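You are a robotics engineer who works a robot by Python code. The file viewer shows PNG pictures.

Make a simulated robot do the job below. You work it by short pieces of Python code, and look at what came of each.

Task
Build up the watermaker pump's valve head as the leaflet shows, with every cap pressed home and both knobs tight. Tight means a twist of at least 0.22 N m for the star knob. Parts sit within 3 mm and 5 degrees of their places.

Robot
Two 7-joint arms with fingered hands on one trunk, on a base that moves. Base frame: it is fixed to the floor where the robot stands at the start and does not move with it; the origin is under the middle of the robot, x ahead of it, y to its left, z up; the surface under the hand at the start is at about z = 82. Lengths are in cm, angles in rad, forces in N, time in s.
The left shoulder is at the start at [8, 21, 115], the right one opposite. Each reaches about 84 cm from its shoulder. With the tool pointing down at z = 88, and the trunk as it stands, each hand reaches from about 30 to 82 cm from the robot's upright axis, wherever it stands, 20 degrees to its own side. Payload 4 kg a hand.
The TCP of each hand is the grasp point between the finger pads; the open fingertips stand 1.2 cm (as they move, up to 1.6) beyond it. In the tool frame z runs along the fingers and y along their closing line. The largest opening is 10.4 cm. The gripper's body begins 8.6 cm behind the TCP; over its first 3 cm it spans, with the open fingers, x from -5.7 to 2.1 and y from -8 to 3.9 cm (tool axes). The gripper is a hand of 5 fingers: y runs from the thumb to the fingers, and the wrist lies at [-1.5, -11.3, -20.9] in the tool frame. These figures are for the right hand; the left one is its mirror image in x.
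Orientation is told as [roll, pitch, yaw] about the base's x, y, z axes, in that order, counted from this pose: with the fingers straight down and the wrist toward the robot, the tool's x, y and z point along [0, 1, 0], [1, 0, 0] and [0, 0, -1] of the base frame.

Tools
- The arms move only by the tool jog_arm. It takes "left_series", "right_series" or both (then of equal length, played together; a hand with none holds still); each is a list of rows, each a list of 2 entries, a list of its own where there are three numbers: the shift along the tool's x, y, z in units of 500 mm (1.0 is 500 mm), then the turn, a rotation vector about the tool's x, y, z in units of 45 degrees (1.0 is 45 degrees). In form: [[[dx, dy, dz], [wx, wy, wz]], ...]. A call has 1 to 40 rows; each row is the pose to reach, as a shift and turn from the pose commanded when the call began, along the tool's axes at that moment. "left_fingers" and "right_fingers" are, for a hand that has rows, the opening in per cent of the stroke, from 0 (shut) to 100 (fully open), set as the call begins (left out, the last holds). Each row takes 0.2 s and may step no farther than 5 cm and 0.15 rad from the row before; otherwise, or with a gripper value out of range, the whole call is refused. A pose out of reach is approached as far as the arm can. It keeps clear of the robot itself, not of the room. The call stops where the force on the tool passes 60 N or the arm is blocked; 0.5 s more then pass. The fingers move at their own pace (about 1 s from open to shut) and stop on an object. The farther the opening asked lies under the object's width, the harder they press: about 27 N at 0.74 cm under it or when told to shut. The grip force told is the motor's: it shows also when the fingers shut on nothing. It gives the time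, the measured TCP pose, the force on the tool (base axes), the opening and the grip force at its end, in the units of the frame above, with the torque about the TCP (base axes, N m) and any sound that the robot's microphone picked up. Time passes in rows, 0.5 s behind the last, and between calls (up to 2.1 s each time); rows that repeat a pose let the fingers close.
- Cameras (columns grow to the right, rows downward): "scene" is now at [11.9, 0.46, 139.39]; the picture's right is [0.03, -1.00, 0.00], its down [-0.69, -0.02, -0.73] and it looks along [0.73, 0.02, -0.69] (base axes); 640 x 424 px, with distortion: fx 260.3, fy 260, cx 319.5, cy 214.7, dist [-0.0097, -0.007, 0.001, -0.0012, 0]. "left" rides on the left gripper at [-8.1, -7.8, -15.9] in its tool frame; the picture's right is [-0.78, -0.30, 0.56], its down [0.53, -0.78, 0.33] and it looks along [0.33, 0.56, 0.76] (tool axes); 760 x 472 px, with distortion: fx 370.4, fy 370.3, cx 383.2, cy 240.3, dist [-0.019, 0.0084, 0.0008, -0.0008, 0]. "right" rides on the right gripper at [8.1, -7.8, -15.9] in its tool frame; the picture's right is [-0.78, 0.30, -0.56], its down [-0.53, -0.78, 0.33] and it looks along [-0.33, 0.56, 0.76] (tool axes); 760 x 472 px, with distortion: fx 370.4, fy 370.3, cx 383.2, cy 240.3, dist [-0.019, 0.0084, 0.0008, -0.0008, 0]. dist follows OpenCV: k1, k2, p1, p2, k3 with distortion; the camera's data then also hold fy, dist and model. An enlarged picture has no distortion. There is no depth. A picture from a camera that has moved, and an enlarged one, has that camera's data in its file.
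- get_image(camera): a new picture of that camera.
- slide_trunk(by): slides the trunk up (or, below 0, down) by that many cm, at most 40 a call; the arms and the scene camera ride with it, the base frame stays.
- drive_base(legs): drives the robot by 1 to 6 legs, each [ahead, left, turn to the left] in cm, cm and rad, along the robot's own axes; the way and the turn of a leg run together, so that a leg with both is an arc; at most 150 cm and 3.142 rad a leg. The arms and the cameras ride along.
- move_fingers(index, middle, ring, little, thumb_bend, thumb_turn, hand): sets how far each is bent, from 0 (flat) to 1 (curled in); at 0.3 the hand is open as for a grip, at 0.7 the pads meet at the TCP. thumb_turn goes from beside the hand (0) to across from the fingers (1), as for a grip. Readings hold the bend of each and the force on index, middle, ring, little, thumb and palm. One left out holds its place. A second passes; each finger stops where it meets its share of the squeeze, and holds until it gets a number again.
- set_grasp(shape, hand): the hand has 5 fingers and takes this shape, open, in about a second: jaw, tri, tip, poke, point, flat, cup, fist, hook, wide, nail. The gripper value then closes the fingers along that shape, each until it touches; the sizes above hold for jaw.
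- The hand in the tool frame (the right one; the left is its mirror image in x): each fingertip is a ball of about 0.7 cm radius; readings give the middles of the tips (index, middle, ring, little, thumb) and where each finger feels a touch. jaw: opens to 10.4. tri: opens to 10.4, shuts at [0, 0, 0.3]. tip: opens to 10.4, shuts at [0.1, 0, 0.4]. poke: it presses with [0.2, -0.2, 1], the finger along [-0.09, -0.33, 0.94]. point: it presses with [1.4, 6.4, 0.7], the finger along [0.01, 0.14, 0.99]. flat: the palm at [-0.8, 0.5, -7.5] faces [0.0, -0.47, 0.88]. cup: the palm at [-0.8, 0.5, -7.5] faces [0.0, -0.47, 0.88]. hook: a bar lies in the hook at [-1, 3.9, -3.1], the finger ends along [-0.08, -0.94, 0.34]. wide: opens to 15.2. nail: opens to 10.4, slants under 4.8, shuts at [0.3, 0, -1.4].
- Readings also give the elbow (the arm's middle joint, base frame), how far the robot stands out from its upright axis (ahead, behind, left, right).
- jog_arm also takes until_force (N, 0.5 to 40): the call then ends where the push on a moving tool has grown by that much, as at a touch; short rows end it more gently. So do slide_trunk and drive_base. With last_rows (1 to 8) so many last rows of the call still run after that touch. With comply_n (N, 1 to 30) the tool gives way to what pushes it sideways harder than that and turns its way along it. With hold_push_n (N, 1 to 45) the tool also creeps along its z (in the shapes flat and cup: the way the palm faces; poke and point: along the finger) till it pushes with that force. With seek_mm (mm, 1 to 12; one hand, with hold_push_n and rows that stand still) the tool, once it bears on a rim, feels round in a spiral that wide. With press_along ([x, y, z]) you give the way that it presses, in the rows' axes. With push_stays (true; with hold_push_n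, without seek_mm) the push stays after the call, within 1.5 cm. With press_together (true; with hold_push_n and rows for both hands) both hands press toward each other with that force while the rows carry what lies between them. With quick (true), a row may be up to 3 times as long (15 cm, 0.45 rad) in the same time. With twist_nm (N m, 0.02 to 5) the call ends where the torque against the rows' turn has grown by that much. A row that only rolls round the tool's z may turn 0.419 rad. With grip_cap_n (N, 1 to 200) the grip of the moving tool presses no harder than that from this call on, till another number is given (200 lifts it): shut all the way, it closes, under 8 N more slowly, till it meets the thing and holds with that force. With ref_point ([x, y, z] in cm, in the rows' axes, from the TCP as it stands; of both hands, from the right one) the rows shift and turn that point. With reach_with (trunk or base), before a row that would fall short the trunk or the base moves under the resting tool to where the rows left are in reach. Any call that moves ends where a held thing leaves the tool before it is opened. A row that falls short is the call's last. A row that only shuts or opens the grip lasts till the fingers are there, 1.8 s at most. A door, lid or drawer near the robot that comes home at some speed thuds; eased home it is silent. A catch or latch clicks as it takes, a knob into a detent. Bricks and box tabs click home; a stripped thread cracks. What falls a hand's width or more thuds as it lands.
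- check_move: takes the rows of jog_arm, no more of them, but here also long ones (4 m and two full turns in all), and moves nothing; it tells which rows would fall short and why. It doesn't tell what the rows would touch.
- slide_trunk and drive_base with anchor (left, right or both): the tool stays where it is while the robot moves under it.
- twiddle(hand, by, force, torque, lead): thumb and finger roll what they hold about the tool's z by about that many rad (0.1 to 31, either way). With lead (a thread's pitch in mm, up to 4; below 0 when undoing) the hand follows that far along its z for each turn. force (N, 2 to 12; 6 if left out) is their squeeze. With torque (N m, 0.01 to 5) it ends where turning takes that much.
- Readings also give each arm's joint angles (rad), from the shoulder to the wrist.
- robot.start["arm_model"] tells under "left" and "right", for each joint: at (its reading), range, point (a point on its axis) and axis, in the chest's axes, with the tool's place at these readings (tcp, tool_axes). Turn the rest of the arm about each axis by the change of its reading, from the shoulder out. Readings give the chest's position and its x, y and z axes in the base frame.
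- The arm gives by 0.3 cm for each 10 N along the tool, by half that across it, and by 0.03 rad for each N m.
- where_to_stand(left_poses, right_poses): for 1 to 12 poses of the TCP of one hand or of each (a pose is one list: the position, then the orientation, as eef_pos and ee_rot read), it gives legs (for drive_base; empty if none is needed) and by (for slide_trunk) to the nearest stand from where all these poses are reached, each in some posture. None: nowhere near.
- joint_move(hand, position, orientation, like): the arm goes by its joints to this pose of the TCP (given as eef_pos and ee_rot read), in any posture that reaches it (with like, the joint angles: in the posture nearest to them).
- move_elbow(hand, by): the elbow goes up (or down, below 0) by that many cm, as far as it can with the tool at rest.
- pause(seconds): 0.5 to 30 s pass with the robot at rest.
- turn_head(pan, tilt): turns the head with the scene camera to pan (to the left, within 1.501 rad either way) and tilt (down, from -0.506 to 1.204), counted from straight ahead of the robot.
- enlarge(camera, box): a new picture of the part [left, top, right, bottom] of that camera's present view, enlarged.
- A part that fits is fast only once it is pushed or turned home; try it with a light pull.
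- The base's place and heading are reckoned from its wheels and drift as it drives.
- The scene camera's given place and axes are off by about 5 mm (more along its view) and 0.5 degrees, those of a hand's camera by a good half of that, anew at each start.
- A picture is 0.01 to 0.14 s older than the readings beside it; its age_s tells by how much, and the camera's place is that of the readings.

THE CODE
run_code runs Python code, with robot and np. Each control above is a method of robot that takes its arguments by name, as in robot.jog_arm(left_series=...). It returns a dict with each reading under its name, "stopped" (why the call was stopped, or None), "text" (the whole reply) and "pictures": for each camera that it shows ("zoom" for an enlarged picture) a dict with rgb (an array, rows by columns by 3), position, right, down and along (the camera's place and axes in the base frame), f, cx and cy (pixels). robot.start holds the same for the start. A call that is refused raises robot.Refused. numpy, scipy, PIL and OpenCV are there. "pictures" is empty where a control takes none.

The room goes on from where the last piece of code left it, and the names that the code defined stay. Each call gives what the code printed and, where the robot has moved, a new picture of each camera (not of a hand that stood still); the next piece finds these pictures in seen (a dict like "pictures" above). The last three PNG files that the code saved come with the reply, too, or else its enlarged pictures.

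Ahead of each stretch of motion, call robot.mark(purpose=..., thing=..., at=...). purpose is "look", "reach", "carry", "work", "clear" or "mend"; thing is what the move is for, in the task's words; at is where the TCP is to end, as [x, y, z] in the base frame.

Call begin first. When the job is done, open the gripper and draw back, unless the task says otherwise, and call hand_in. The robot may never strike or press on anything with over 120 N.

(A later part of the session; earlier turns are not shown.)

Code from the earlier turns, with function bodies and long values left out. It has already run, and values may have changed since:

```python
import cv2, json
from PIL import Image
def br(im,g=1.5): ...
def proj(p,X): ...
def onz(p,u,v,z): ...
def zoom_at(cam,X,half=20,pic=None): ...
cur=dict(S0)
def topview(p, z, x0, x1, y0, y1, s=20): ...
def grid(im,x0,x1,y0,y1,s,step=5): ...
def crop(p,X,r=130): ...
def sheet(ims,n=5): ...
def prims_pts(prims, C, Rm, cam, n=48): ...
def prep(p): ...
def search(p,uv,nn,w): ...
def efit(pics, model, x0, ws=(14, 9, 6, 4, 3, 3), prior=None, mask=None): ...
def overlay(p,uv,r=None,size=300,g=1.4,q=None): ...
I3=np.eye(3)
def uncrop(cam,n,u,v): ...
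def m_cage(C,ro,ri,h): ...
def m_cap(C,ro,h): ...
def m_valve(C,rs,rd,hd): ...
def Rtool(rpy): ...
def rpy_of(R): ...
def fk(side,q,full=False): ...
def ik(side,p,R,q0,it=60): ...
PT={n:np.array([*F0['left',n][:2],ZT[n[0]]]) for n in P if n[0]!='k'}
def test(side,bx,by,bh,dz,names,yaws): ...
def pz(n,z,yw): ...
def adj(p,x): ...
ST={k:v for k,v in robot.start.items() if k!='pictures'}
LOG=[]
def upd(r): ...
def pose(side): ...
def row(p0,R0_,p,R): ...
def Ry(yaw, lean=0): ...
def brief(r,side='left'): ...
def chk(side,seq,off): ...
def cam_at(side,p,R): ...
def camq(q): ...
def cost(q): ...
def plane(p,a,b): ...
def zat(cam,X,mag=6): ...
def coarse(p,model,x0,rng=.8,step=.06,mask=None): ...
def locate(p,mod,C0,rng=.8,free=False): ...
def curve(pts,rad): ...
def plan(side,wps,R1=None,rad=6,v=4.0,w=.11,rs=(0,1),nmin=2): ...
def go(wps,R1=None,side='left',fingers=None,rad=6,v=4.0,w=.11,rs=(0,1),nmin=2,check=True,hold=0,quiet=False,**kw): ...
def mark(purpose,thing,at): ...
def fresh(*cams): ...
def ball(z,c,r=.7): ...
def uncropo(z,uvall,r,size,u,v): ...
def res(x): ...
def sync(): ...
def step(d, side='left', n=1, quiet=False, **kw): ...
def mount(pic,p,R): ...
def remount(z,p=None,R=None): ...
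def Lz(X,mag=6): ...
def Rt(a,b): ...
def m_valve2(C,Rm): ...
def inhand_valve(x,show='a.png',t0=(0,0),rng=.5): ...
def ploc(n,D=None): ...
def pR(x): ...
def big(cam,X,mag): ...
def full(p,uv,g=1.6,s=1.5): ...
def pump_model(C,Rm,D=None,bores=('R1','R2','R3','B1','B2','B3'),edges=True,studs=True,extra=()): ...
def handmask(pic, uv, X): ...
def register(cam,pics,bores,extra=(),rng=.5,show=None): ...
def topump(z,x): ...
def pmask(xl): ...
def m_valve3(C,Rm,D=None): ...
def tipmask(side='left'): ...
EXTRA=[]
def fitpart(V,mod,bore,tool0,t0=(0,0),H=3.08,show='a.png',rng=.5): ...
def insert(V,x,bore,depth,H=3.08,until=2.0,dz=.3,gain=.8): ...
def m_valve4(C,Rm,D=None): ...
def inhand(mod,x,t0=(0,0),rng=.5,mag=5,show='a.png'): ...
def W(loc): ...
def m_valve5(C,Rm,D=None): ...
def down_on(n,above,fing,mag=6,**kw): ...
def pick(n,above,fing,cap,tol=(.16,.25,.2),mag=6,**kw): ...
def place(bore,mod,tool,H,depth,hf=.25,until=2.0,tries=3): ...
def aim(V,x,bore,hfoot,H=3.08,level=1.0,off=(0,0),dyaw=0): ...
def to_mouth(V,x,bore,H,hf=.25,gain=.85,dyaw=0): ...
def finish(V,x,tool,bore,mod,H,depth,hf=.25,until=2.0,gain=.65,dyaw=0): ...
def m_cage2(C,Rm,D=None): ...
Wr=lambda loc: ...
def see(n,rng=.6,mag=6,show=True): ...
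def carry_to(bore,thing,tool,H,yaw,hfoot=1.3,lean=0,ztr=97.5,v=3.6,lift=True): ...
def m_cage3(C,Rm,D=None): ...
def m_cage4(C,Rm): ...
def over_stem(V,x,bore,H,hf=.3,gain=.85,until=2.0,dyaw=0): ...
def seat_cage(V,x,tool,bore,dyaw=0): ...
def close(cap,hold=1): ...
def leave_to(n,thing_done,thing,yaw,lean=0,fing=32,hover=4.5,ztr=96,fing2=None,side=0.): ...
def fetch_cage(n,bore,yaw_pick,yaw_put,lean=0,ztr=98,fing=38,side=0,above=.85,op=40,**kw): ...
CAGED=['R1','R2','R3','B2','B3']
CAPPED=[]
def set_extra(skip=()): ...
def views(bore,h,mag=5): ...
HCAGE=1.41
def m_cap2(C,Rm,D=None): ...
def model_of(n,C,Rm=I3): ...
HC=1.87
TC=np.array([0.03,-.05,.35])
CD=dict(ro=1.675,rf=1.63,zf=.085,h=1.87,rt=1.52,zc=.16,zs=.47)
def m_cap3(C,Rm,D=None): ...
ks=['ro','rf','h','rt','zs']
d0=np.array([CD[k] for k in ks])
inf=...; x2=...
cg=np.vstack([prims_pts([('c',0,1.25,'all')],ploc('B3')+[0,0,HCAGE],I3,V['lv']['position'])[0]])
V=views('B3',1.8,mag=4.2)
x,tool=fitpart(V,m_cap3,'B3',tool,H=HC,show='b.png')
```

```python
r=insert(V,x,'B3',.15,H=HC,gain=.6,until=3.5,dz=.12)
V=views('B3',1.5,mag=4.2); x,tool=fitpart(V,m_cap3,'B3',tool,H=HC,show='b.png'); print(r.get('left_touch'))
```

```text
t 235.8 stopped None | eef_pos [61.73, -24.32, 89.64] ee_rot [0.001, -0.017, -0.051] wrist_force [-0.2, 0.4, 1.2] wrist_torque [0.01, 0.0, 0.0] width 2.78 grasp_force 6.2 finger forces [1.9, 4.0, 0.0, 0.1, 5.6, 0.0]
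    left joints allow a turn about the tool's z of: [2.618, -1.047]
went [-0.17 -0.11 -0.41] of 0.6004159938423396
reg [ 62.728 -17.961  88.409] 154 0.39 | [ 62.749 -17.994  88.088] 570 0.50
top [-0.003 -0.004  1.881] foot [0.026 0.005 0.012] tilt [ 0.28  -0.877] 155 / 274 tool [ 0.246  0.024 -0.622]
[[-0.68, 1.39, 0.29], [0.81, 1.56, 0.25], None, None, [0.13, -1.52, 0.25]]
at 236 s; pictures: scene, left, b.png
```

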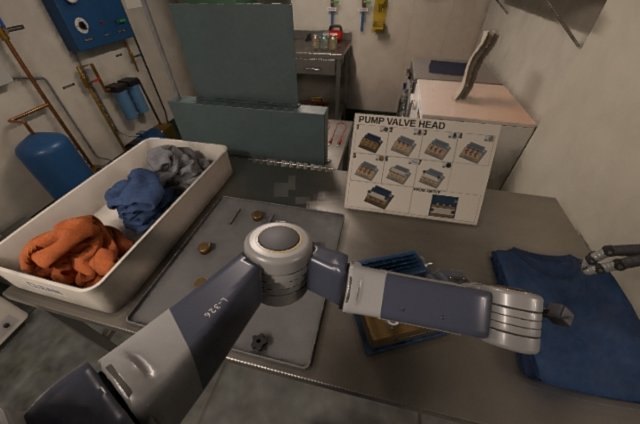

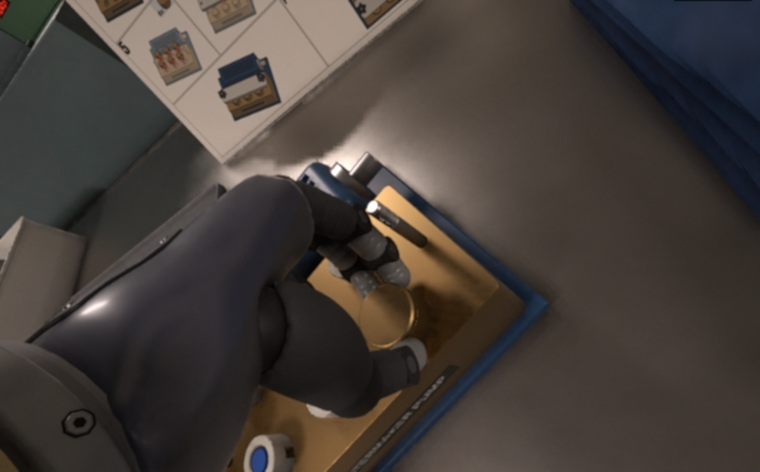

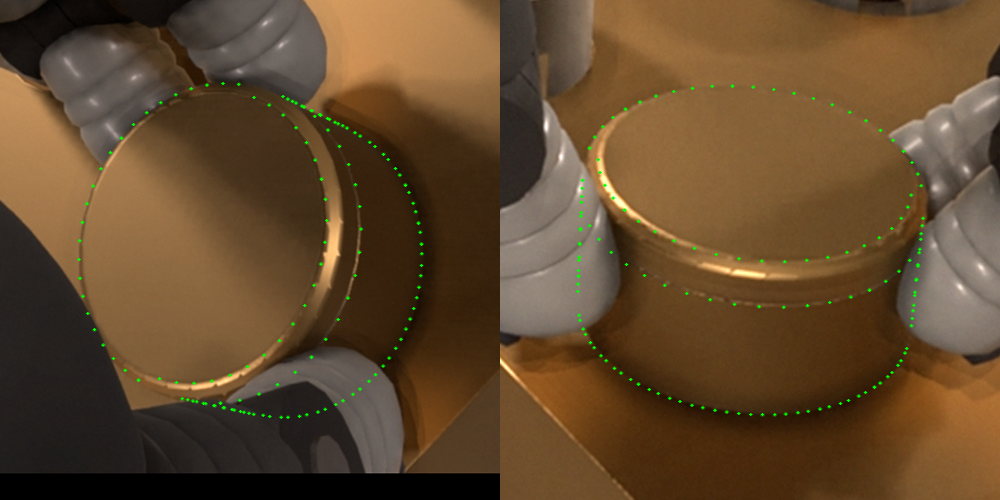

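```python
def set_extra(skip=()):
    EXTRA.clear()
    for b in CAGED:
        if b in skip: continue
        if b not in CAPPED: EXTRA.append(([('c',0,1.25,'all'),('c',0,.825,'all')],ploc(b)+[0,0,HCAGE]))
        else: EXTRA.append(([('c',-CD['zf'],CD['rf'],'far'),('s',-1.6,-.3,CD['ro']),('c',0,CD['rt'],(-1.5,1.5))],ploc(b)+[0,0,HC]))
def fetch_cap(n,bore,yaw_pick,yaw_put,fing=37,lean=0):
    leave_to(n,'cap','cap',yaw_pick,lean=lean,fing=fing,fing2=52,ztr=97,hover=4.5)
    x,tool=pick(n,.66,48,7,tol=(.2,.3,.22),mag=5)
    assert ST['left_grasp_force']>3 and ST['left_wrist_force'][2]<3
    tool=tool+[.08,0,-.15]
    carry_to(bore,'cap',tool,HC,yaw_put,hfoot=2.3,lean=lean,ztr=97.5)
    set_extra(skip=(bore,))
    V=views(bore,3.2,mag=4.2); x,tool=fitpart(V,m_cap3,bore,tool,H=HC); Image.fromarray(br(V['r']['rgb'],1.3)).save('b.png')
    return V,x,tool
def seat_cap(V,x,tool,bore):
    to_mouth(V,x,bore,HC,hf=1.7)
    V=views(bore,2.6,mag=4.2); x,tool=fitpart(V,m_cap3,bore,tool,H=HC)
    r=insert(V,x,bore,.03,H=HC,gain=.65,until=3,dz=.3)
    V=views(bore,1.5,mag=4.2); x,tool=fitpart(V,m_cap3,bore,tool,H=HC,show='b.png')
    return V,x,tool,r
CAPPED.append('B3')
V,x,tool=fetch_cap('c2','R1',3,-2)
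```

```text
t 240.9 stopped None | eef_pos [76.01, 6.8, 88.96] ee_rot [-0.004, 0.002, 0.056] wrist_force [0.1, 0.3, -0.4] wrist_torque [0.01, 0.0, -0.02] width 5.32 grasp_force 0.0 finger forces [0.0, 0.0, 0.0, 0.0, 0.0, 0.0]
    left joints allow a turn about the tool's z of: [3.491, -2.269]
c2 at [75.982  6.562 84.461] d [-0.097 -0.052 -0.019] free z 84.43 57 / 76 tool [-0.218 -0.032  4.5  ]
c2 at [76.054  6.664 84.506] d [-0.026  0.05   0.026] free z 84.55 69 / 76 tool [-0.011  0.094 -0.306]
left over [-0.039  0.145  0.004]
t 244.0 stopped None | eef_pos [75.97, 6.67, 84.23] ee_rot [-0.004, 0.0, 0.056] wrist_force [0.1, -0.4, -0.6] wrist_torque [-0.01, -0.01, 0.0] width 2.65 grasp_force 7.2 finger forces [3.5, 3.6, 0.1, 0.0, 6.5, 0.0]
    left joints allow a turn about the tool's z of: [3.142, -2.443]
[[-0.89, 2.0, 0.49], [0.89, 1.97, 0.42], [0.03, -2.28, 0.28]] [[-0.67, 1.56, 0.45], [0.73, 1.48, 0.48], None, None, [0.07, -1.64, 0.29]]
t 245.5 stopped stopped in row 6 (left hand): the held thing left the tool; the commanded pose is now the measured one | eef_pos [75.57, 6.15, 92.83] ee_rot [-0.002, -0.003, 0.04] wrist_force [-0.3, 1.0, -0.9] wrist_torque [0.0, 0.0, 0.01] width 1.06 grasp_force 0.0 finger forces [0.0, 0.0, 0.0, 0.0, 0.0, 0.1]
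    left joints allow a turn about the tool's z of: [3.491, -2.269] / stopped in row 6 (left hand): the held thing left the tool; the commanded pose is now the measured one
Traceback (most recent call last):
  File "code92", line 23, in <module>
    V,x,tool=fetch_cap('c2','R1',3,-2)
             ~~~~~~~~~^^^^^^^^^^^^^^^^
  File "code92", line 12, in fetch_cap
    carry_to(bore,'cap',tool,HC,yaw_put,hfoot=2.3,lean=lean,ztr=97.5)
    ~~~~~~~~^^^^^^^^^^^^^^^^^^^^^^^^^^^^^^^^^^^^^^^^^^^^^^^^^^^^^^^^^
  File "code65", line 10, in carry_to
    if r['stopped']: raise RuntimeError(r['stopped'])
                     ^^^^^^^^^^^^^^^^^^^^^^^^^^^^^^^^
RuntimeError: stopped in row 6 (left hand): the held thing left the tool; the commanded pose is now the measured one
at 246 s; pictures: scene, left, a.png
```

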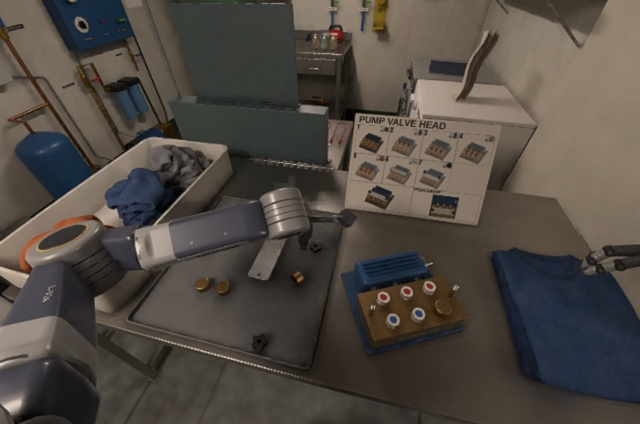

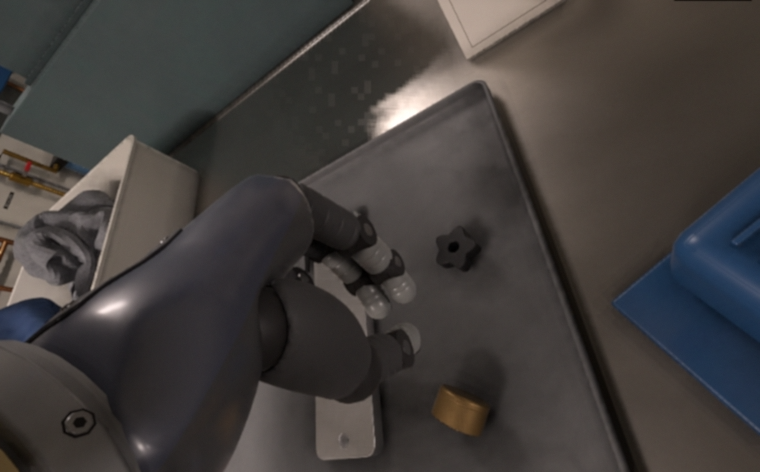

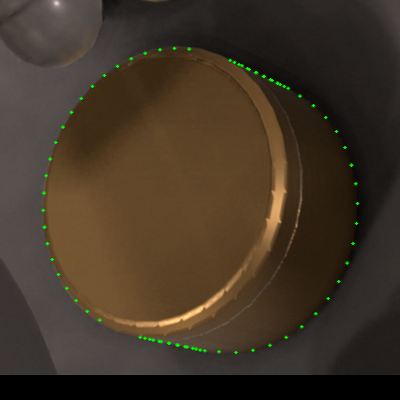

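```python
fresh('left','right','scene')
c0=onz(cur['left'],461,410,84.2); print(c0)
zl=Lz(c0,6); zr=big('right',c0,6); zs=big('scene',c0,6)
Image.fromarray(np.hstack([cv2.resize(br(crop(zl,c0,230),2),(500,500)),cv2.resize(br(crop(zr,c0,110),1.8),(500,500),interpolation=cv2.INTER_CUBIC),cv2.resize(br(crop(zs,c0,70),1.8),(500,500),interpolation=cv2.INTER_CUBIC)])).save('b.png')
print(LOG[-1]['text'][-300:])
```

```text
[70.844  7.912 84.2  ]
08]
stands out: [57.7, 27.0, 42.1, 75.2]
chest position: [23.13, 0.09, 118.25]
chest axes: [[0.9999, 0.0098, -0.0026], [-0.0098, 1.0, 0.0008], [0.0026, -0.0008, 1.0]]
head pan, tilt: [0.035, 0.752]
stopped in row 6 (left hand): the held thing left the tool; the commanded pose is now the measured one
at 246 s; pictures: b.png
```

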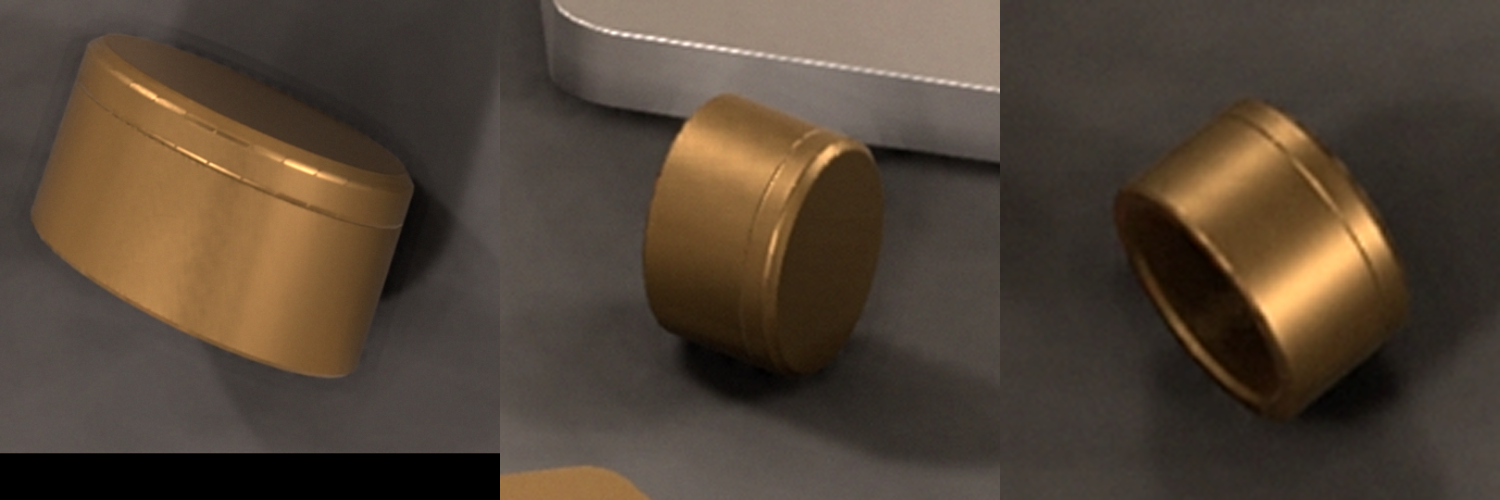

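```python
def Redge(h): 
    a=np.array([np.cos(h),np.sin(h),0]); return np.stack([np.cross([0,0,1.],a),[0,0,1.],a],1)
def m_edge(x):
    Rm=Redge(x[3]); top=np.array(x[:3])+Rm[:,2]*.935
    return [([('s',-1.75,-.25,1.675),('c',-1.85,1.66,(-1.4,1.4)),('c',-.05,1.58,'far')],top,Rm)]
best=None
for hd in np.radians([-45,-38,-30,-22]):
    x0=coarse(zl,m_edge,[c0[0],c0[1],84.27,hd],.7,.04)
    y,inf=efit([zl],lambda y:m_edge([y[0],y[1],84.27,y[2]]),[x0[0],x0[1],hd],ws=(14,10,6,4,3))
    print(y[:2],np.degrees(y[2]),inf['inl'],inf['n'])
    if best is None or inf['inl']>best[1]['inl']: best=(y,inf)
y,inf=best; Image.fromarray(overlay(zl,inf['uv'][0],size=500,g=2)).save('a.png')
```

```text
[71.402  7.972] -45.72381682775696 37 61
[71.094  8.27 ] -43.702942784191066 20 61
[71.065  8.285] -30.793733601975603 10 61
[71.029  8.37 ] -23.595520975537823 9 61
at 246 s; pictures: a.png
```

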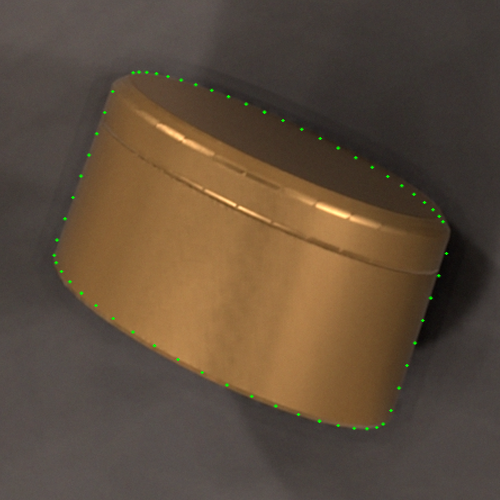

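```python
e0,inf=efit([zl],m_edge,[y[0],y[1],84.27,y[2]],ws=(8,6,4,3,3)); print(e0[:3],np.degrees(e0[3]),inf['inl'])
cen=np.array([(e0[0]+y[0])/2,(e0[1]+y[1])/2,84.25]); hd=e0[3]; a=np.array([np.cos(hd),np.sin(hd),0])
tg=cen-1.4*a; tg[2]=85.75
mark('mend','cap',tg)
r=go([tg+[0,0,4.5],tg],Ry(np.degrees(hd)),fingers=56,v=2.2,rad=3,rs=(0,.7)); print(r['left_fingertips'])
fresh('left','right'); zl=Lz(cen,5)
x0=coarse(zl,m_edge,[*cen,hd],.6,.03); e1,inf=efit([zl],m_edge,x0,ws=(14,10,6,4,3),mask=tipmask()); p,R=pose('left')
print(e1[:3],np.degrees(e1[3]),inf['inl'],inf['n'],'tool',R.T@(e1[:3]-p))
zr=big('right',cen,6)
Image.fromarray(np.hstack([overlay(zl,inf['uv'][0],size=550,g=2,r=300),cv2.resize(br(crop(zr,cen,170),1.8),(550,550),interpolation=cv2.INTER_CUBIC)])).save('a.png')
```

```text
[71.386  7.906 84.425] -45.159051621517165 40
t 249.6 stopped None | eef_pos [70.45, 8.92, 85.87] ee_rot [0.0, -0.007, -0.781] wrist_force [0.5, -0.1, 0.2] wrist_torque [0.0, 0.02, 0.02] width 5.81 grasp_force 0.1 finger forces [0.1, 0.1, 0.1, 0.0, 0.0, 0.1]
    left joints allow a turn about the tool's z of: [2.967, -2.618]
[[-0.89, 3.62, 0.46], [0.93, 3.57, 0.43], [2.42, -0.72, -5.4], [3.6, -0.83, -6.23], [0.03, -3.68, 0.27]]
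[71.406  8.016 84.233] -43.94406723621558 32 61 tool [0.031 1.303 1.646]
at 250 s; pictures: scene, left, a.png
```

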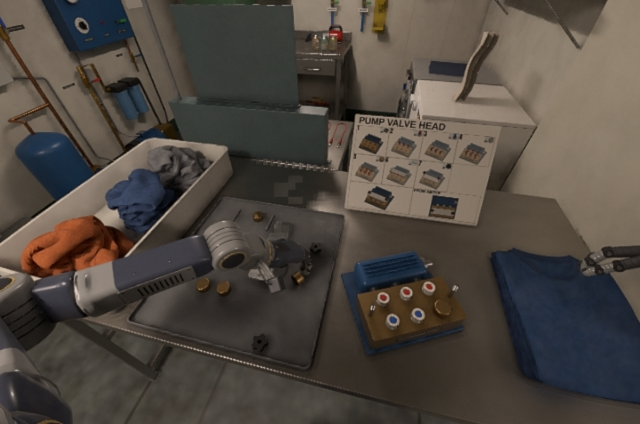

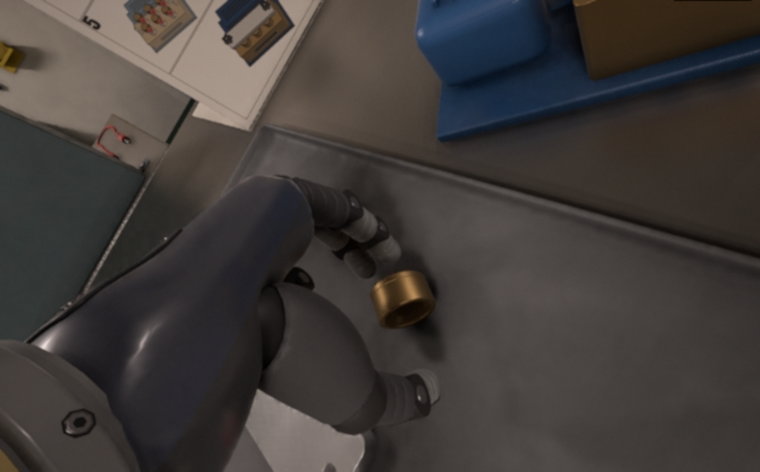

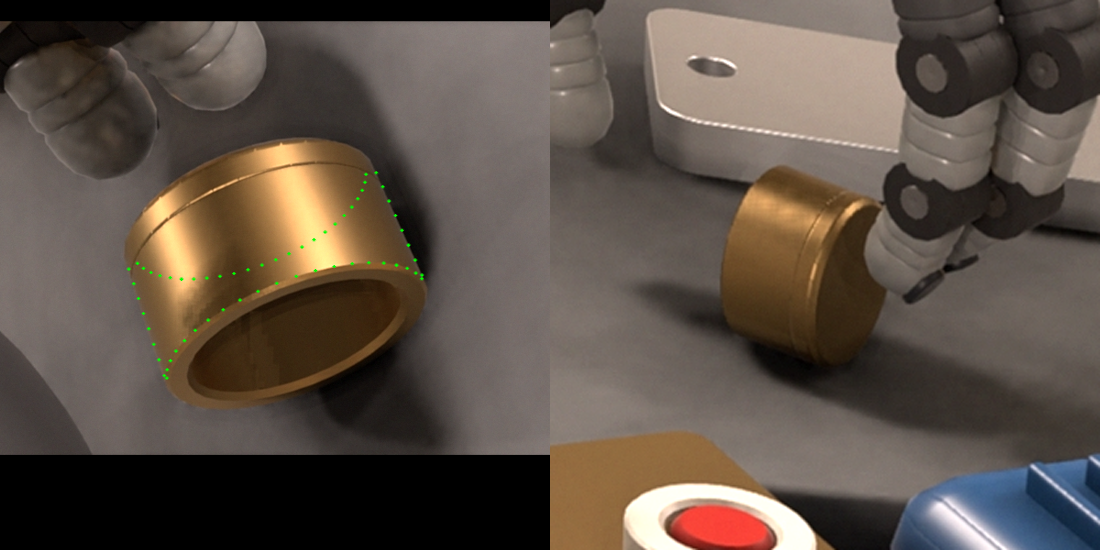

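```python
p,R=pose('left'); fw=-R[:,1]; up=np.array([0,0,1.])
pts=[p+fw*.4-up*.22,p+fw*.8-up*.25]
for th in np.radians([7,15,23,31,39,47,54]):
    a_,b_=-2.39,2.62-.52*th
    X=a_*np.cos(th)+b_*np.sin(th)+2.39; Z=-a_*np.sin(th)+b_*np.cos(th)-2.62
    pts.append(p+fw*(.84+X)+up*(Z-.25))
print(np.array(pts)-p)
r=upd(robot.jog_arm(left_series=[row(p,R,q,R) for q in pts],until_force=5)); brief(r)
fresh('right'); zr=big('right',cen+fw*2,6); Image.fromarray(br(zr['rgb'],1.6)).save('a.png')
```

```text
[[-0.284  0.282 -0.223]
 [-0.568  0.563 -0.256]
 [-0.83   0.823 -0.05 ]
 [-1.111  1.101  0.137]
 [-1.401  1.388  0.27 ]
 [-1.694  1.68   0.349]
 [-1.988  1.97   0.376]
 [-2.276  2.256  0.351]
 [-2.52   2.498  0.291]]
t 251.8 stopped None | eef_pos [67.85, 11.49, 86.12] ee_rot [0.0, -0.007, -0.781] wrist_force [0.7, 1.6, 0.2] wrist_torque [-0.02, -0.01, 0.0] width 5.85 grasp_force 0.0 finger forces [0.1, 0.0, 0.0, 0.1, 0.0, 0.0]
    left joints allow a turn about the tool's z of: [3.142, -2.618]
at 252 s; pictures: scene, left, a.png
```

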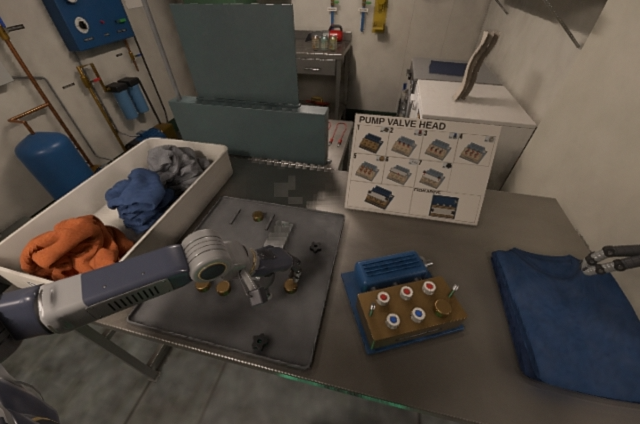

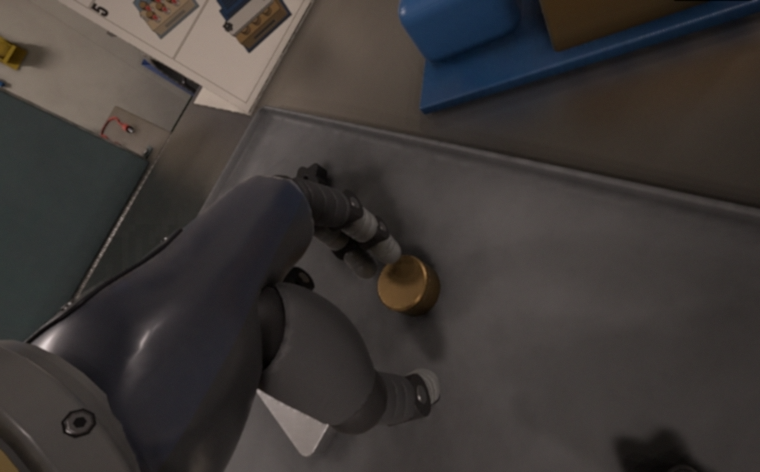

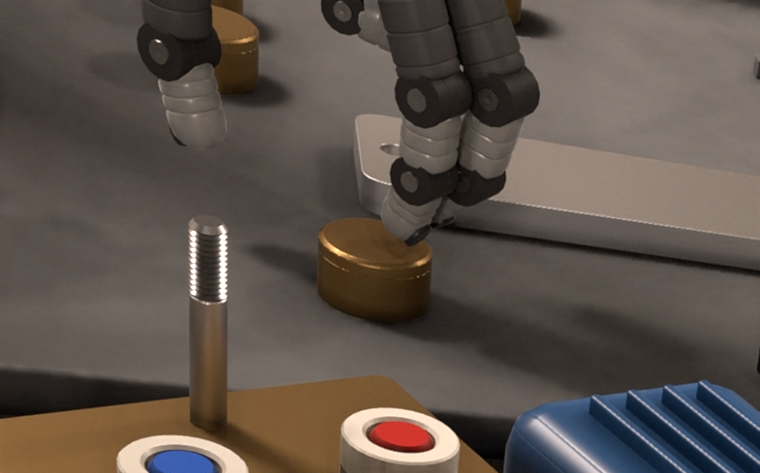

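```python
c0=onz(cur['left'] if 0 else seen['left'],404,284,84.47); PT['c2'][:2]=c0[:2]
x,inf,z=see('c2',.8,mag=5); PT['c2'][:2]=x[:2]; p,R=pose('left'); tt=TC+R.T@np.array([0,0,1.0]); tg=x-R@tt
mark('mend','cap',tg)
r=go([[tg[0],tg[1],p[2]],tg],fingers=52,v=.9,rad=.8)
x,inf,z=see('c2',.4,mag=5); p,R=pose('left'); e=R.T@(x-p)-tt; print('left over',e)
assert np.all(abs(e)<[.25,.35,.25])
r=close(6)
def lift_check(mod,x,thing,at,mag=4.5):
    mark('carry',thing,at)
    r=step([0,0,.9],n=3); print([r['left_fingertips'][i] for i in (0,1,4)],r.get('left_touch'))
    if r['stopped']: raise RuntimeError
    return inhand(mod,x+[0,0,.9],show='c.png',mag=mag)
xx,tool=lift_check(m_cap3,x,'cap',W(ploc('R1')+[0,0,1.3]))
```

```text
c2 at [69.344  9.656 84.493] d [ 0.785 -0.271  0.013] free z 84.51 50 / 76 tool [-0.251  2.341  1.644]
t 253.5 stopped None | eef_pos [69.28, 9.47, 83.71] ee_rot [-0.001, -0.004, -0.783] wrist_force [-0.1, -0.2, 0.0] wrist_torque [-0.04, 0.01, 0.03] width 5.41 grasp_force 0.1 finger forces [0.0, 0.1, 0.1, 0.1, 0.0, 0.0]
    left joints allow a turn about the tool's z of: [3.142, -2.618]
c2 at [69.241  9.559 84.47 ] d [-0.103 -0.096 -0.01 ] free z 84.45 62 / 76 tool [ 0.035 -0.088 -0.76 ]
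left over [ 0.005 -0.045 -0.11 ]
t 255.6 stopped None | eef_pos [69.28, 9.47, 83.72] ee_rot [-0.001, -0.004, -0.783] wrist_force [-0.3, -0.3, -0.2] wrist_torque [-0.03, 0.03, -0.01] width 2.72 grasp_force 6.2 finger forces [3.0, 3.3, 0.0, 0.0, 6.0, 0.1]
    left joints allow a turn about the tool's z of: [3.142, -2.618]
[[-0.92, 1.9, 0.48], [0.93, 1.99, 0.38], [-0.04, -2.2, 0.34]] [[-0.51, 1.43, 0.39], [0.58, 1.6, 0.42], None, None, [-0.08, -1.59, 0.22]]
t 256.7 stopped None | eef_pos [69.26, 9.59, 84.77] ee_rot [-0.001, -0.004, -0.783] wrist_force [0.2, 0.4, -0.4] wrist_torque [0.01, 0.0, 0.0] width 2.71 grasp_force 5.8 finger forces [2.8, 3.5, 0.0, 0.0, 6.2, 0.0]
    left joints allow a turn about the tool's z of: [3.142, -2.618]
[[-0.92, 1.9, 0.48], [0.93, 1.99, 0.38], [-0.04, -2.2, 0.34]] [[-0.6, 1.57, 0.39], [0.58, 1.58, 0.48], None, None, [-0.04, -1.6, 0.2]]
top [69.335  9.681 85.37 ] tilt [0.252 1.115] 86 137 tool [ 0.117 -0.008 -0.6  ]
at 257 s; pictures: scene, left, a.png, c.png
```

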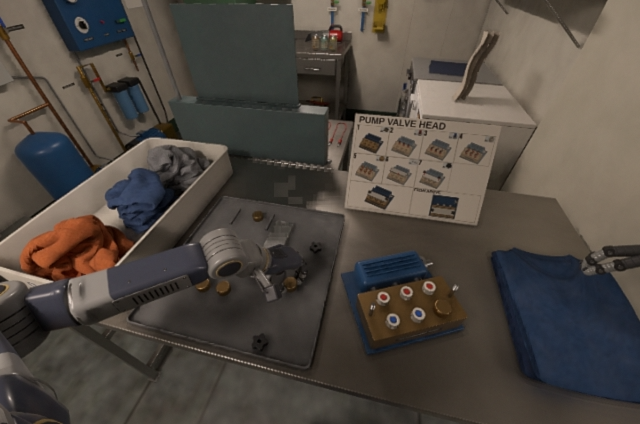

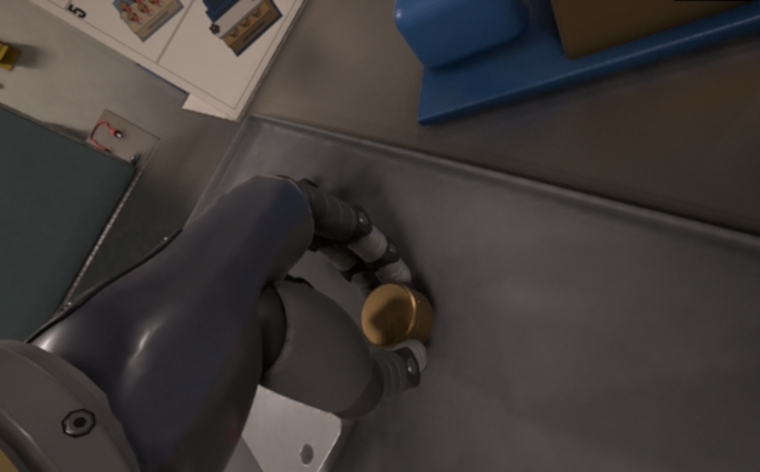

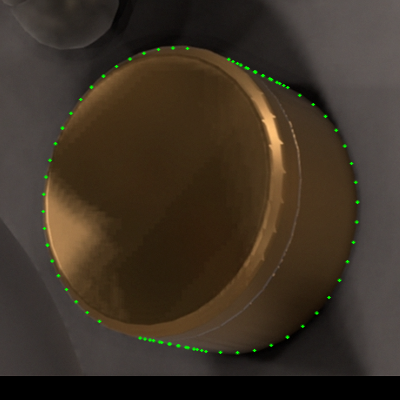

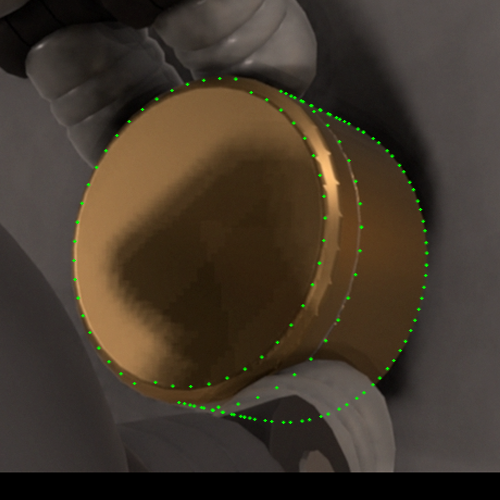

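```python
carry_to('R1','cap',tool,HC,-2,hfoot=2.3,ztr=97,v=3.0)
set_extra(skip=('R1',))
V=views('R1',3.2,mag=4.2); x,tool=fitpart(V,m_cap3,'R1',tool,H=HC); Image.fromarray(br(V['r']['rgb'],1.3)).save('b.png')
```

```text
t 259.9 stopped None | eef_pos [64.05, -11.9, 91.67] ee_rot [0.001, -0.001, -0.039] wrist_force [0.8, -0.3, -0.2] wrist_torque [0.02, -0.02, 0.04] width 2.71 grasp_force 6.6 finger forces [2.9, 3.5, 0.0, 0.0, 6.0, 0.1]
    left joints allow a turn about the tool's z of: [3.84, -1.92]
reg [ 62.971 -17.908  88.365] 355 0.62 | [ 62.801 -17.735  88.185] 816 0.52
top [-0.028 -0.037  4.097] foot [-0.075 -0.013  2.228] tilt [0.753 1.426] 165 / 274 tool [ 0.053 -0.069 -0.771]
at 260 s; pictures: scene, left, a.png, b.png
```

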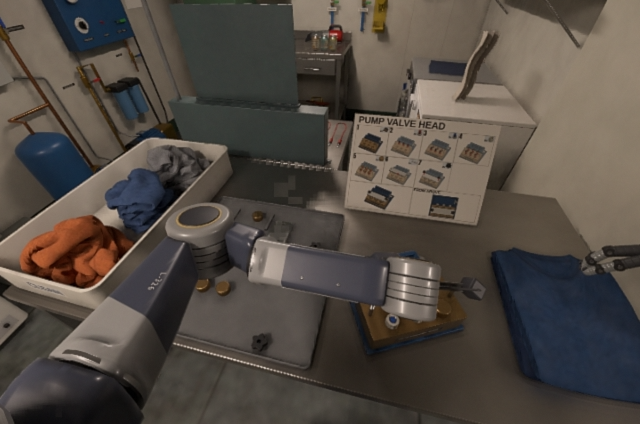

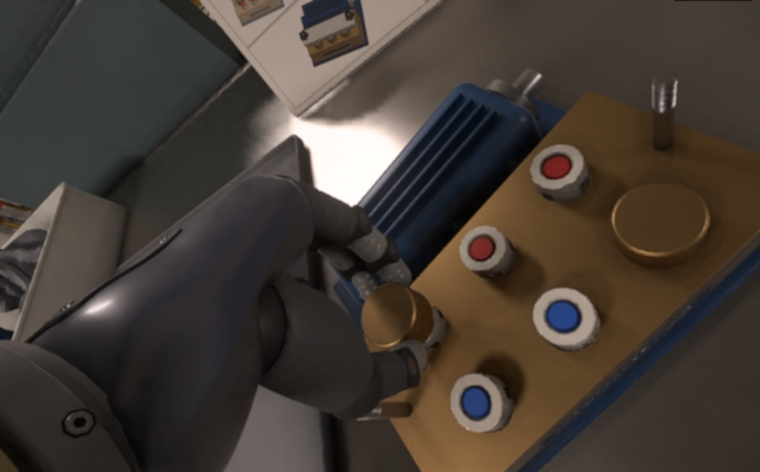

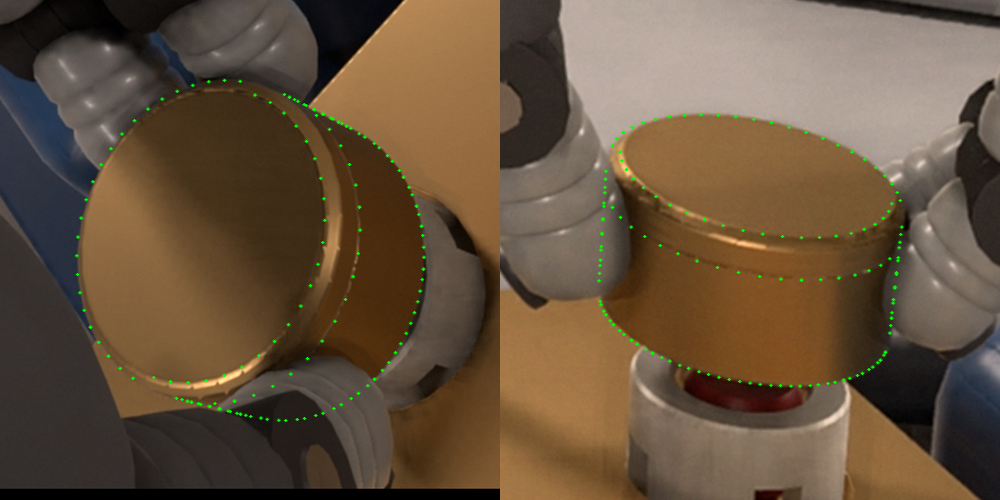

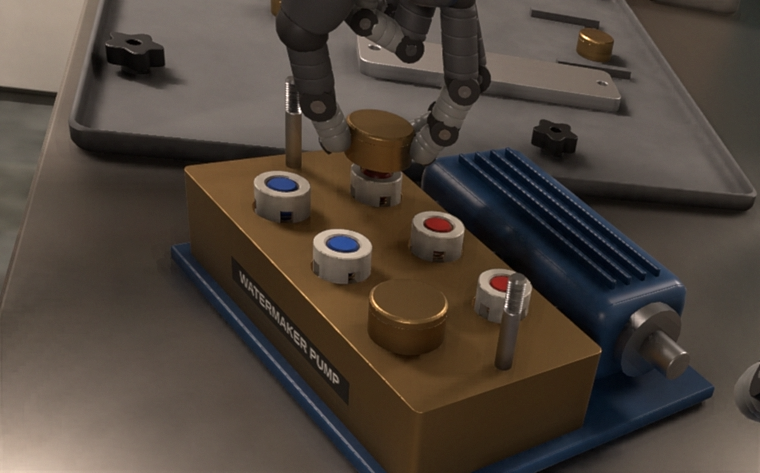

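```python
def seat_cap(V,x,tool,bore):
    to_mouth(V,x,bore,HC,hf=1.7)
    V=views(bore,2.6,mag=4.2); x,tool=fitpart(V,m_cap3,bore,tool,H=HC)
    r=insert(V,x,bore,-max(.05,(1.15-tool[2])-HC+.05),H=HC,gain=.65,until=3,dz=.3)
    V=views(bore,1.5,mag=4.2); x,tool=fitpart(V,m_cap3,bore,tool,H=HC,show='b.png')
    return V,x,tool,r
V,x,tool,r=seat_cap(V,x,tool,'R1')
```

```text
reg [ 62.884 -17.937  88.416] 358 0.62 | [ 62.803 -17.719  88.172] 816 0.54
top [-0.116 -0.07   3.602] foot [-0.077 -0.069  1.733] tilt [ 0.026 -1.192] 167 / 274 tool [ 0.04  -0.142 -0.744]
t 262.9 stopped None | eef_pos [64.05, -12.06, 89.59] ee_rot [-0.002, -0.022, -0.038] wrist_force [0.2, -0.4, -1.3] wrist_torque [0.01, 0.03, -0.01] width 2.54 grasp_force 5.7 finger forces [2.6, 3.6, 0.1, 0.0, 5.6, 0.1]
    left joints allow a turn about the tool's z of: [4.014, -1.745]
went [ 0.07 -0.08 -1.67] of 1.6584729468459412
reg [ 62.927 -18.037  88.35 ] 311 0.55 | [ 62.807 -17.716  88.164] 825 0.55
top [-0.066 -0.052  1.959] foot [-0.033 -0.059  0.089] tilt [-0.205 -1.009] 173 / 274 tool [ 0.04  -0.145 -0.731]
at 263 s; pictures: scene, left, a.png, b.png
```

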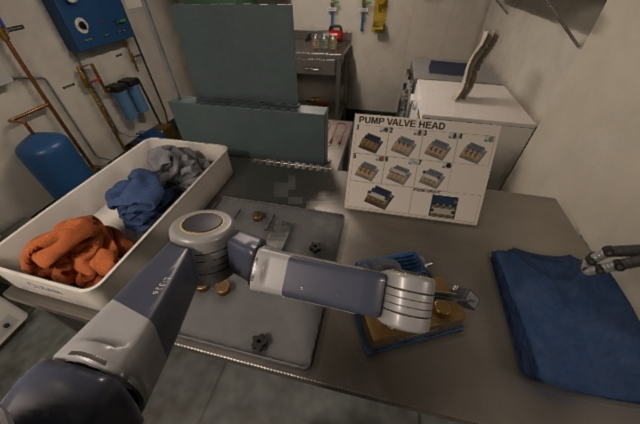

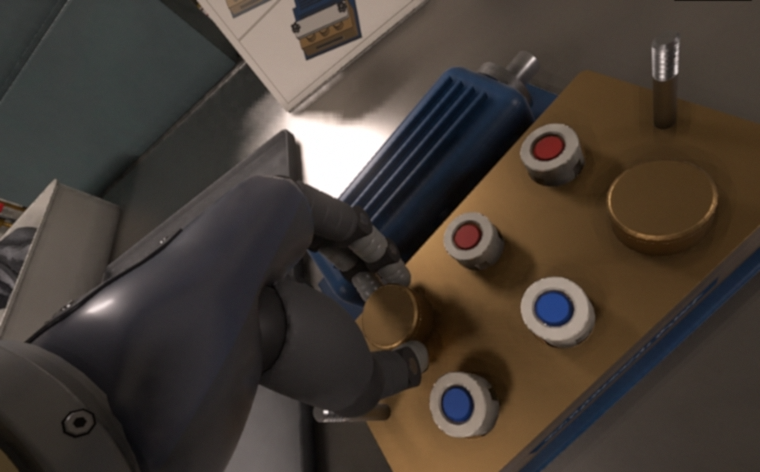

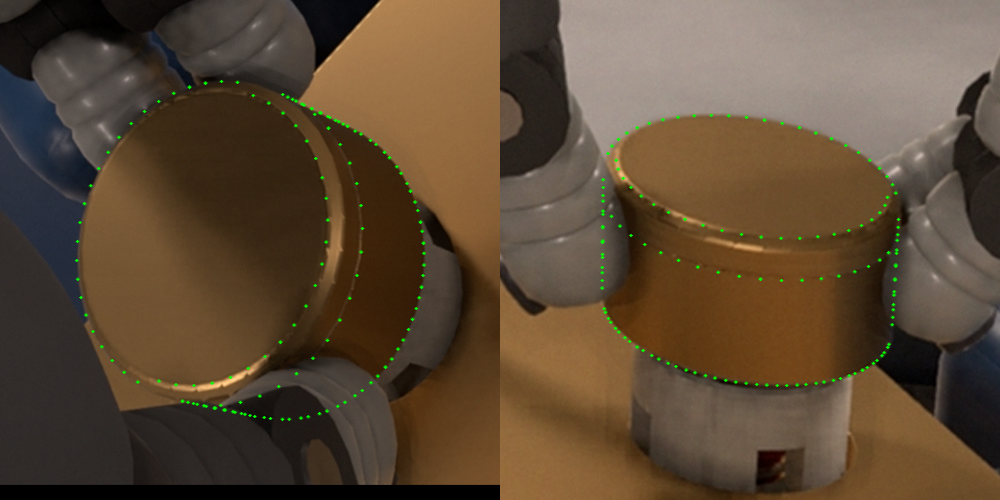

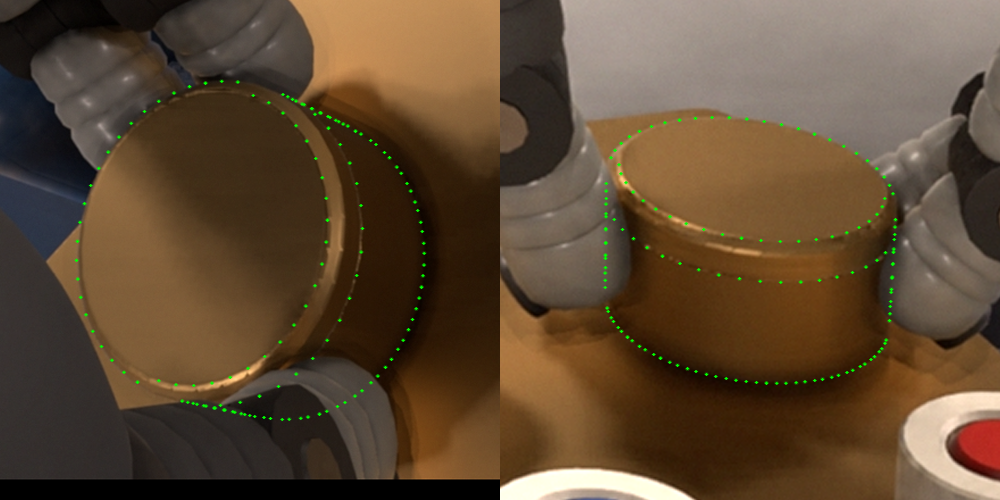

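```python
def fetch_cap(n,bore,yaw_pick,yaw_put,fing=37,lean=0):
    leave_to(n,'cap','cap',yaw_pick,lean=lean,fing=fing,fing2=52,ztr=97,hover=4.5)
    x,e,tt=down_on(n,1.02,48,mag=5)
    if np.any(abs(e[:2])>[.22,.32]) or e[2]>.1 or e[2]<-.3:
        p,R=pose('left'); step(R@(e*.75),quiet=True); x,inf,z=see(n,.4,mag=5); p,R=pose('left'); e=R.T@(x-p)-tt; print('left over',e)
    assert np.all(abs(e[:2])<[.3,.4]) and e[2]<.14
    close(6); xx,tool=inhand(m_cap3,x,show='c.png',mag=4.5)
    assert ST['left_grasp_force']>3 and ST['left_wrist_force'][2]<3 and tool[2]<-.42
    tool=np.array([tool[0],tool[1],(tt+e)[2]])
    carry_to(bore,'cap',tool,HC,yaw_put,hfoot=2.3,lean=lean,ztr=97,v=3.2)
    set_extra(skip=(bore,))
    V=views(bore,3.2,mag=4.2); x,tool=fitpart(V,m_cap3,bore,tool,H=HC); Image.fromarray(br(V['r']['rgb'],1.3)).save('b.png')
    return V,x,tool
CAPPED.append('R1')
V,x,tool=fetch_cap('c3','R3',-12,-30)
```

```text
t 268.4 stopped None | eef_pos [68.16, 26.63, 88.89] ee_rot [-0.003, -0.004, -0.21] wrist_force [-0.3, 0.2, -0.4] wrist_torque [0.01, 0.03, 0.01] width 5.23 grasp_force 0.1 finger forces [0.0, 0.0, 0.1, 0.0, 0.0, 0.0]
    left joints allow a turn about the tool's z of: [3.316, -2.269]
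c3 at [68.088 26.45  84.518] d [-0.065 -0.061  0.038] free z 84.57 62 / 76 tool [-0.178 -0.05   4.373]
c3 at [68.161 26.427 84.537] d [ 0.008 -0.084  0.057] free z 84.62 66 / 76 tool [-0.03   0.028 -0.567]
left over [-0.056  0.074  0.103]
c3 at [68.152 26.382 84.521] d [-0.001 -0.129  0.041] free z 84.58 66 / 76 tool [-0.034 -0.062 -0.631]
left over [-0.061 -0.016  0.039]
t 272.1 stopped None | eef_pos [68.2, 26.4, 83.86] ee_rot [-0.003, -0.002, -0.21] wrist_force [-0.4, -0.6, -0.9] wrist_torque [0.01, 0.01, 0.01] width 2.71 grasp_force 5.8 finger forces [3.0, 2.0, 0.0, 0.0, 4.8, 0.0]
    left joints allow a turn about the tool's z of: [3.316, -1.396]
[[-0.89, 1.85, 0.38], [0.75, 1.93, 0.36], [-0.03, -2.34, 0.27]] [[-0.8, 1.48, 0.4], [0.64, 1.45, 0.35], None, None, [-0.08, -1.67, 0.32]]
top [68.056 26.395 84.551] tilt [ 0.665 -0.469] 101 137 tool [-0.037 -0.138 -0.691]
t 276.9 stopped None | eef_pos [67.07, -22.85, 91.6] ee_rot [0.003, -0.002, -0.518] wrist_force [0.4, -0.4, -1.0] wrist_torque [0.03, 0.01, -0.02] width 2.68 grasp_force 5.8 finger forces [3.5, 2.4, 0.0, 0.0, 5.4, 0.0]
    left joints allow a turn about the tool's z of: [1.92, -1.396]
reg [ 62.861 -17.919  88.404] 233 0.47 | [ 62.826 -17.613  88.098] 724 0.54
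top [ 0.008 -0.193  3.974] foot [ 0.017 -0.174  2.104] tilt [ 0.598 -0.298] 150 / 274 tool [-0.01  -0.086 -0.701]
at 277 s; pictures: scene, left, c.png, a.png, b.png
```

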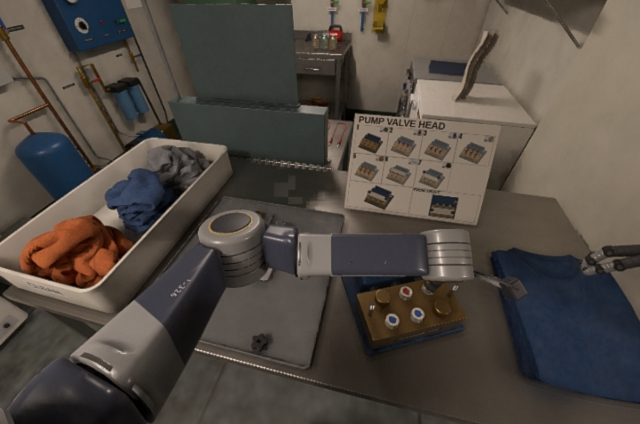

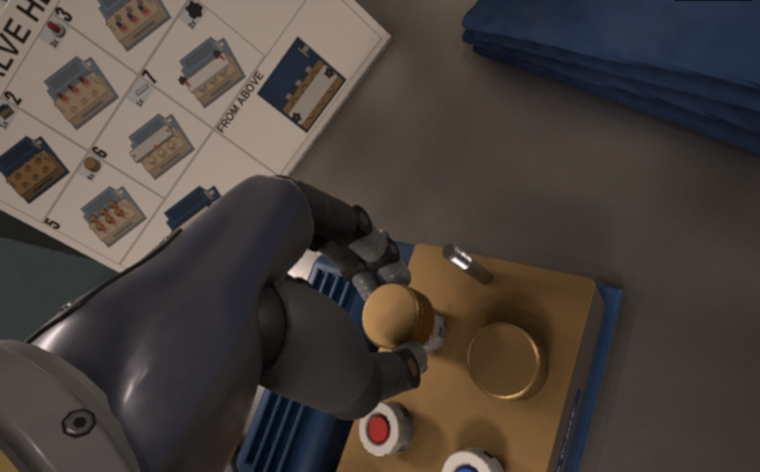

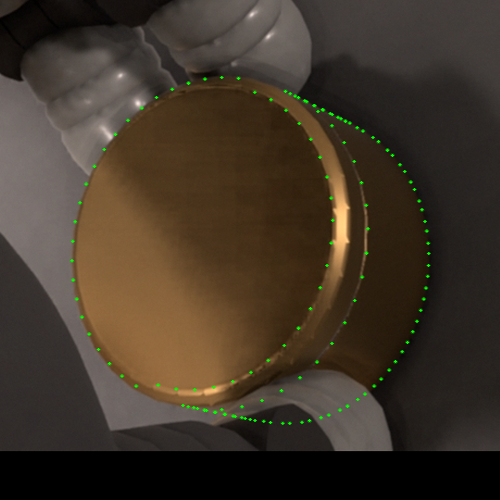

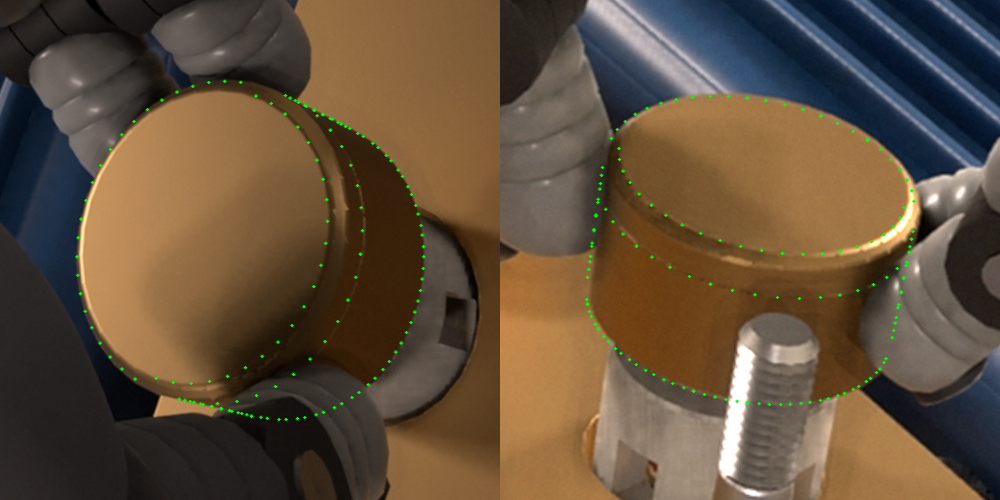

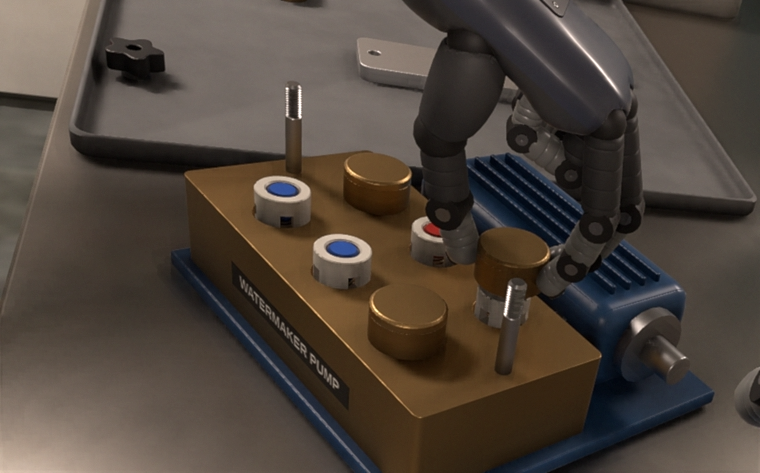

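```python
V,x,tool,r=seat_cap(V,x,tool,'R3')
```

```text
reg [ 62.886 -17.812  88.386] 250 0.44 | [ 62.836 -17.596  88.091] 698 0.52
top [0.09  0.034 3.648] foot [0.09  0.043 1.778] tilt [0.299 0.01 ] 136 / 274 tool [-0.029 -0.056 -0.685]
t 279.7 stopped None | eef_pos [66.99, -22.74, 89.56] ee_rot [-0.004, -0.004, -0.518] wrist_force [-0.4, 0.8, 0.1] wrist_torque [0.0, -0.01, -0.02] width 2.63 grasp_force 6.1 finger forces [3.2, 1.7, 0.0, 0.0, 5.3, 0.0]
    left joints allow a turn about the tool's z of: [1.92, -1.396]
went [-0.1  -0.26 -1.71] of 1.7276927934593154
reg [ 62.857 -17.945  88.33 ] 211 0.44 | [ 62.829 -17.582  88.079] 663 0.52
top [ 0.005 -0.064  1.984] foot [-0.021 -0.07   0.114] tilt [-0.165  0.801] 159 / 274 tool [-0.012 -0.075 -0.691]
at 280 s; pictures: scene, left, a.png, b.png
```

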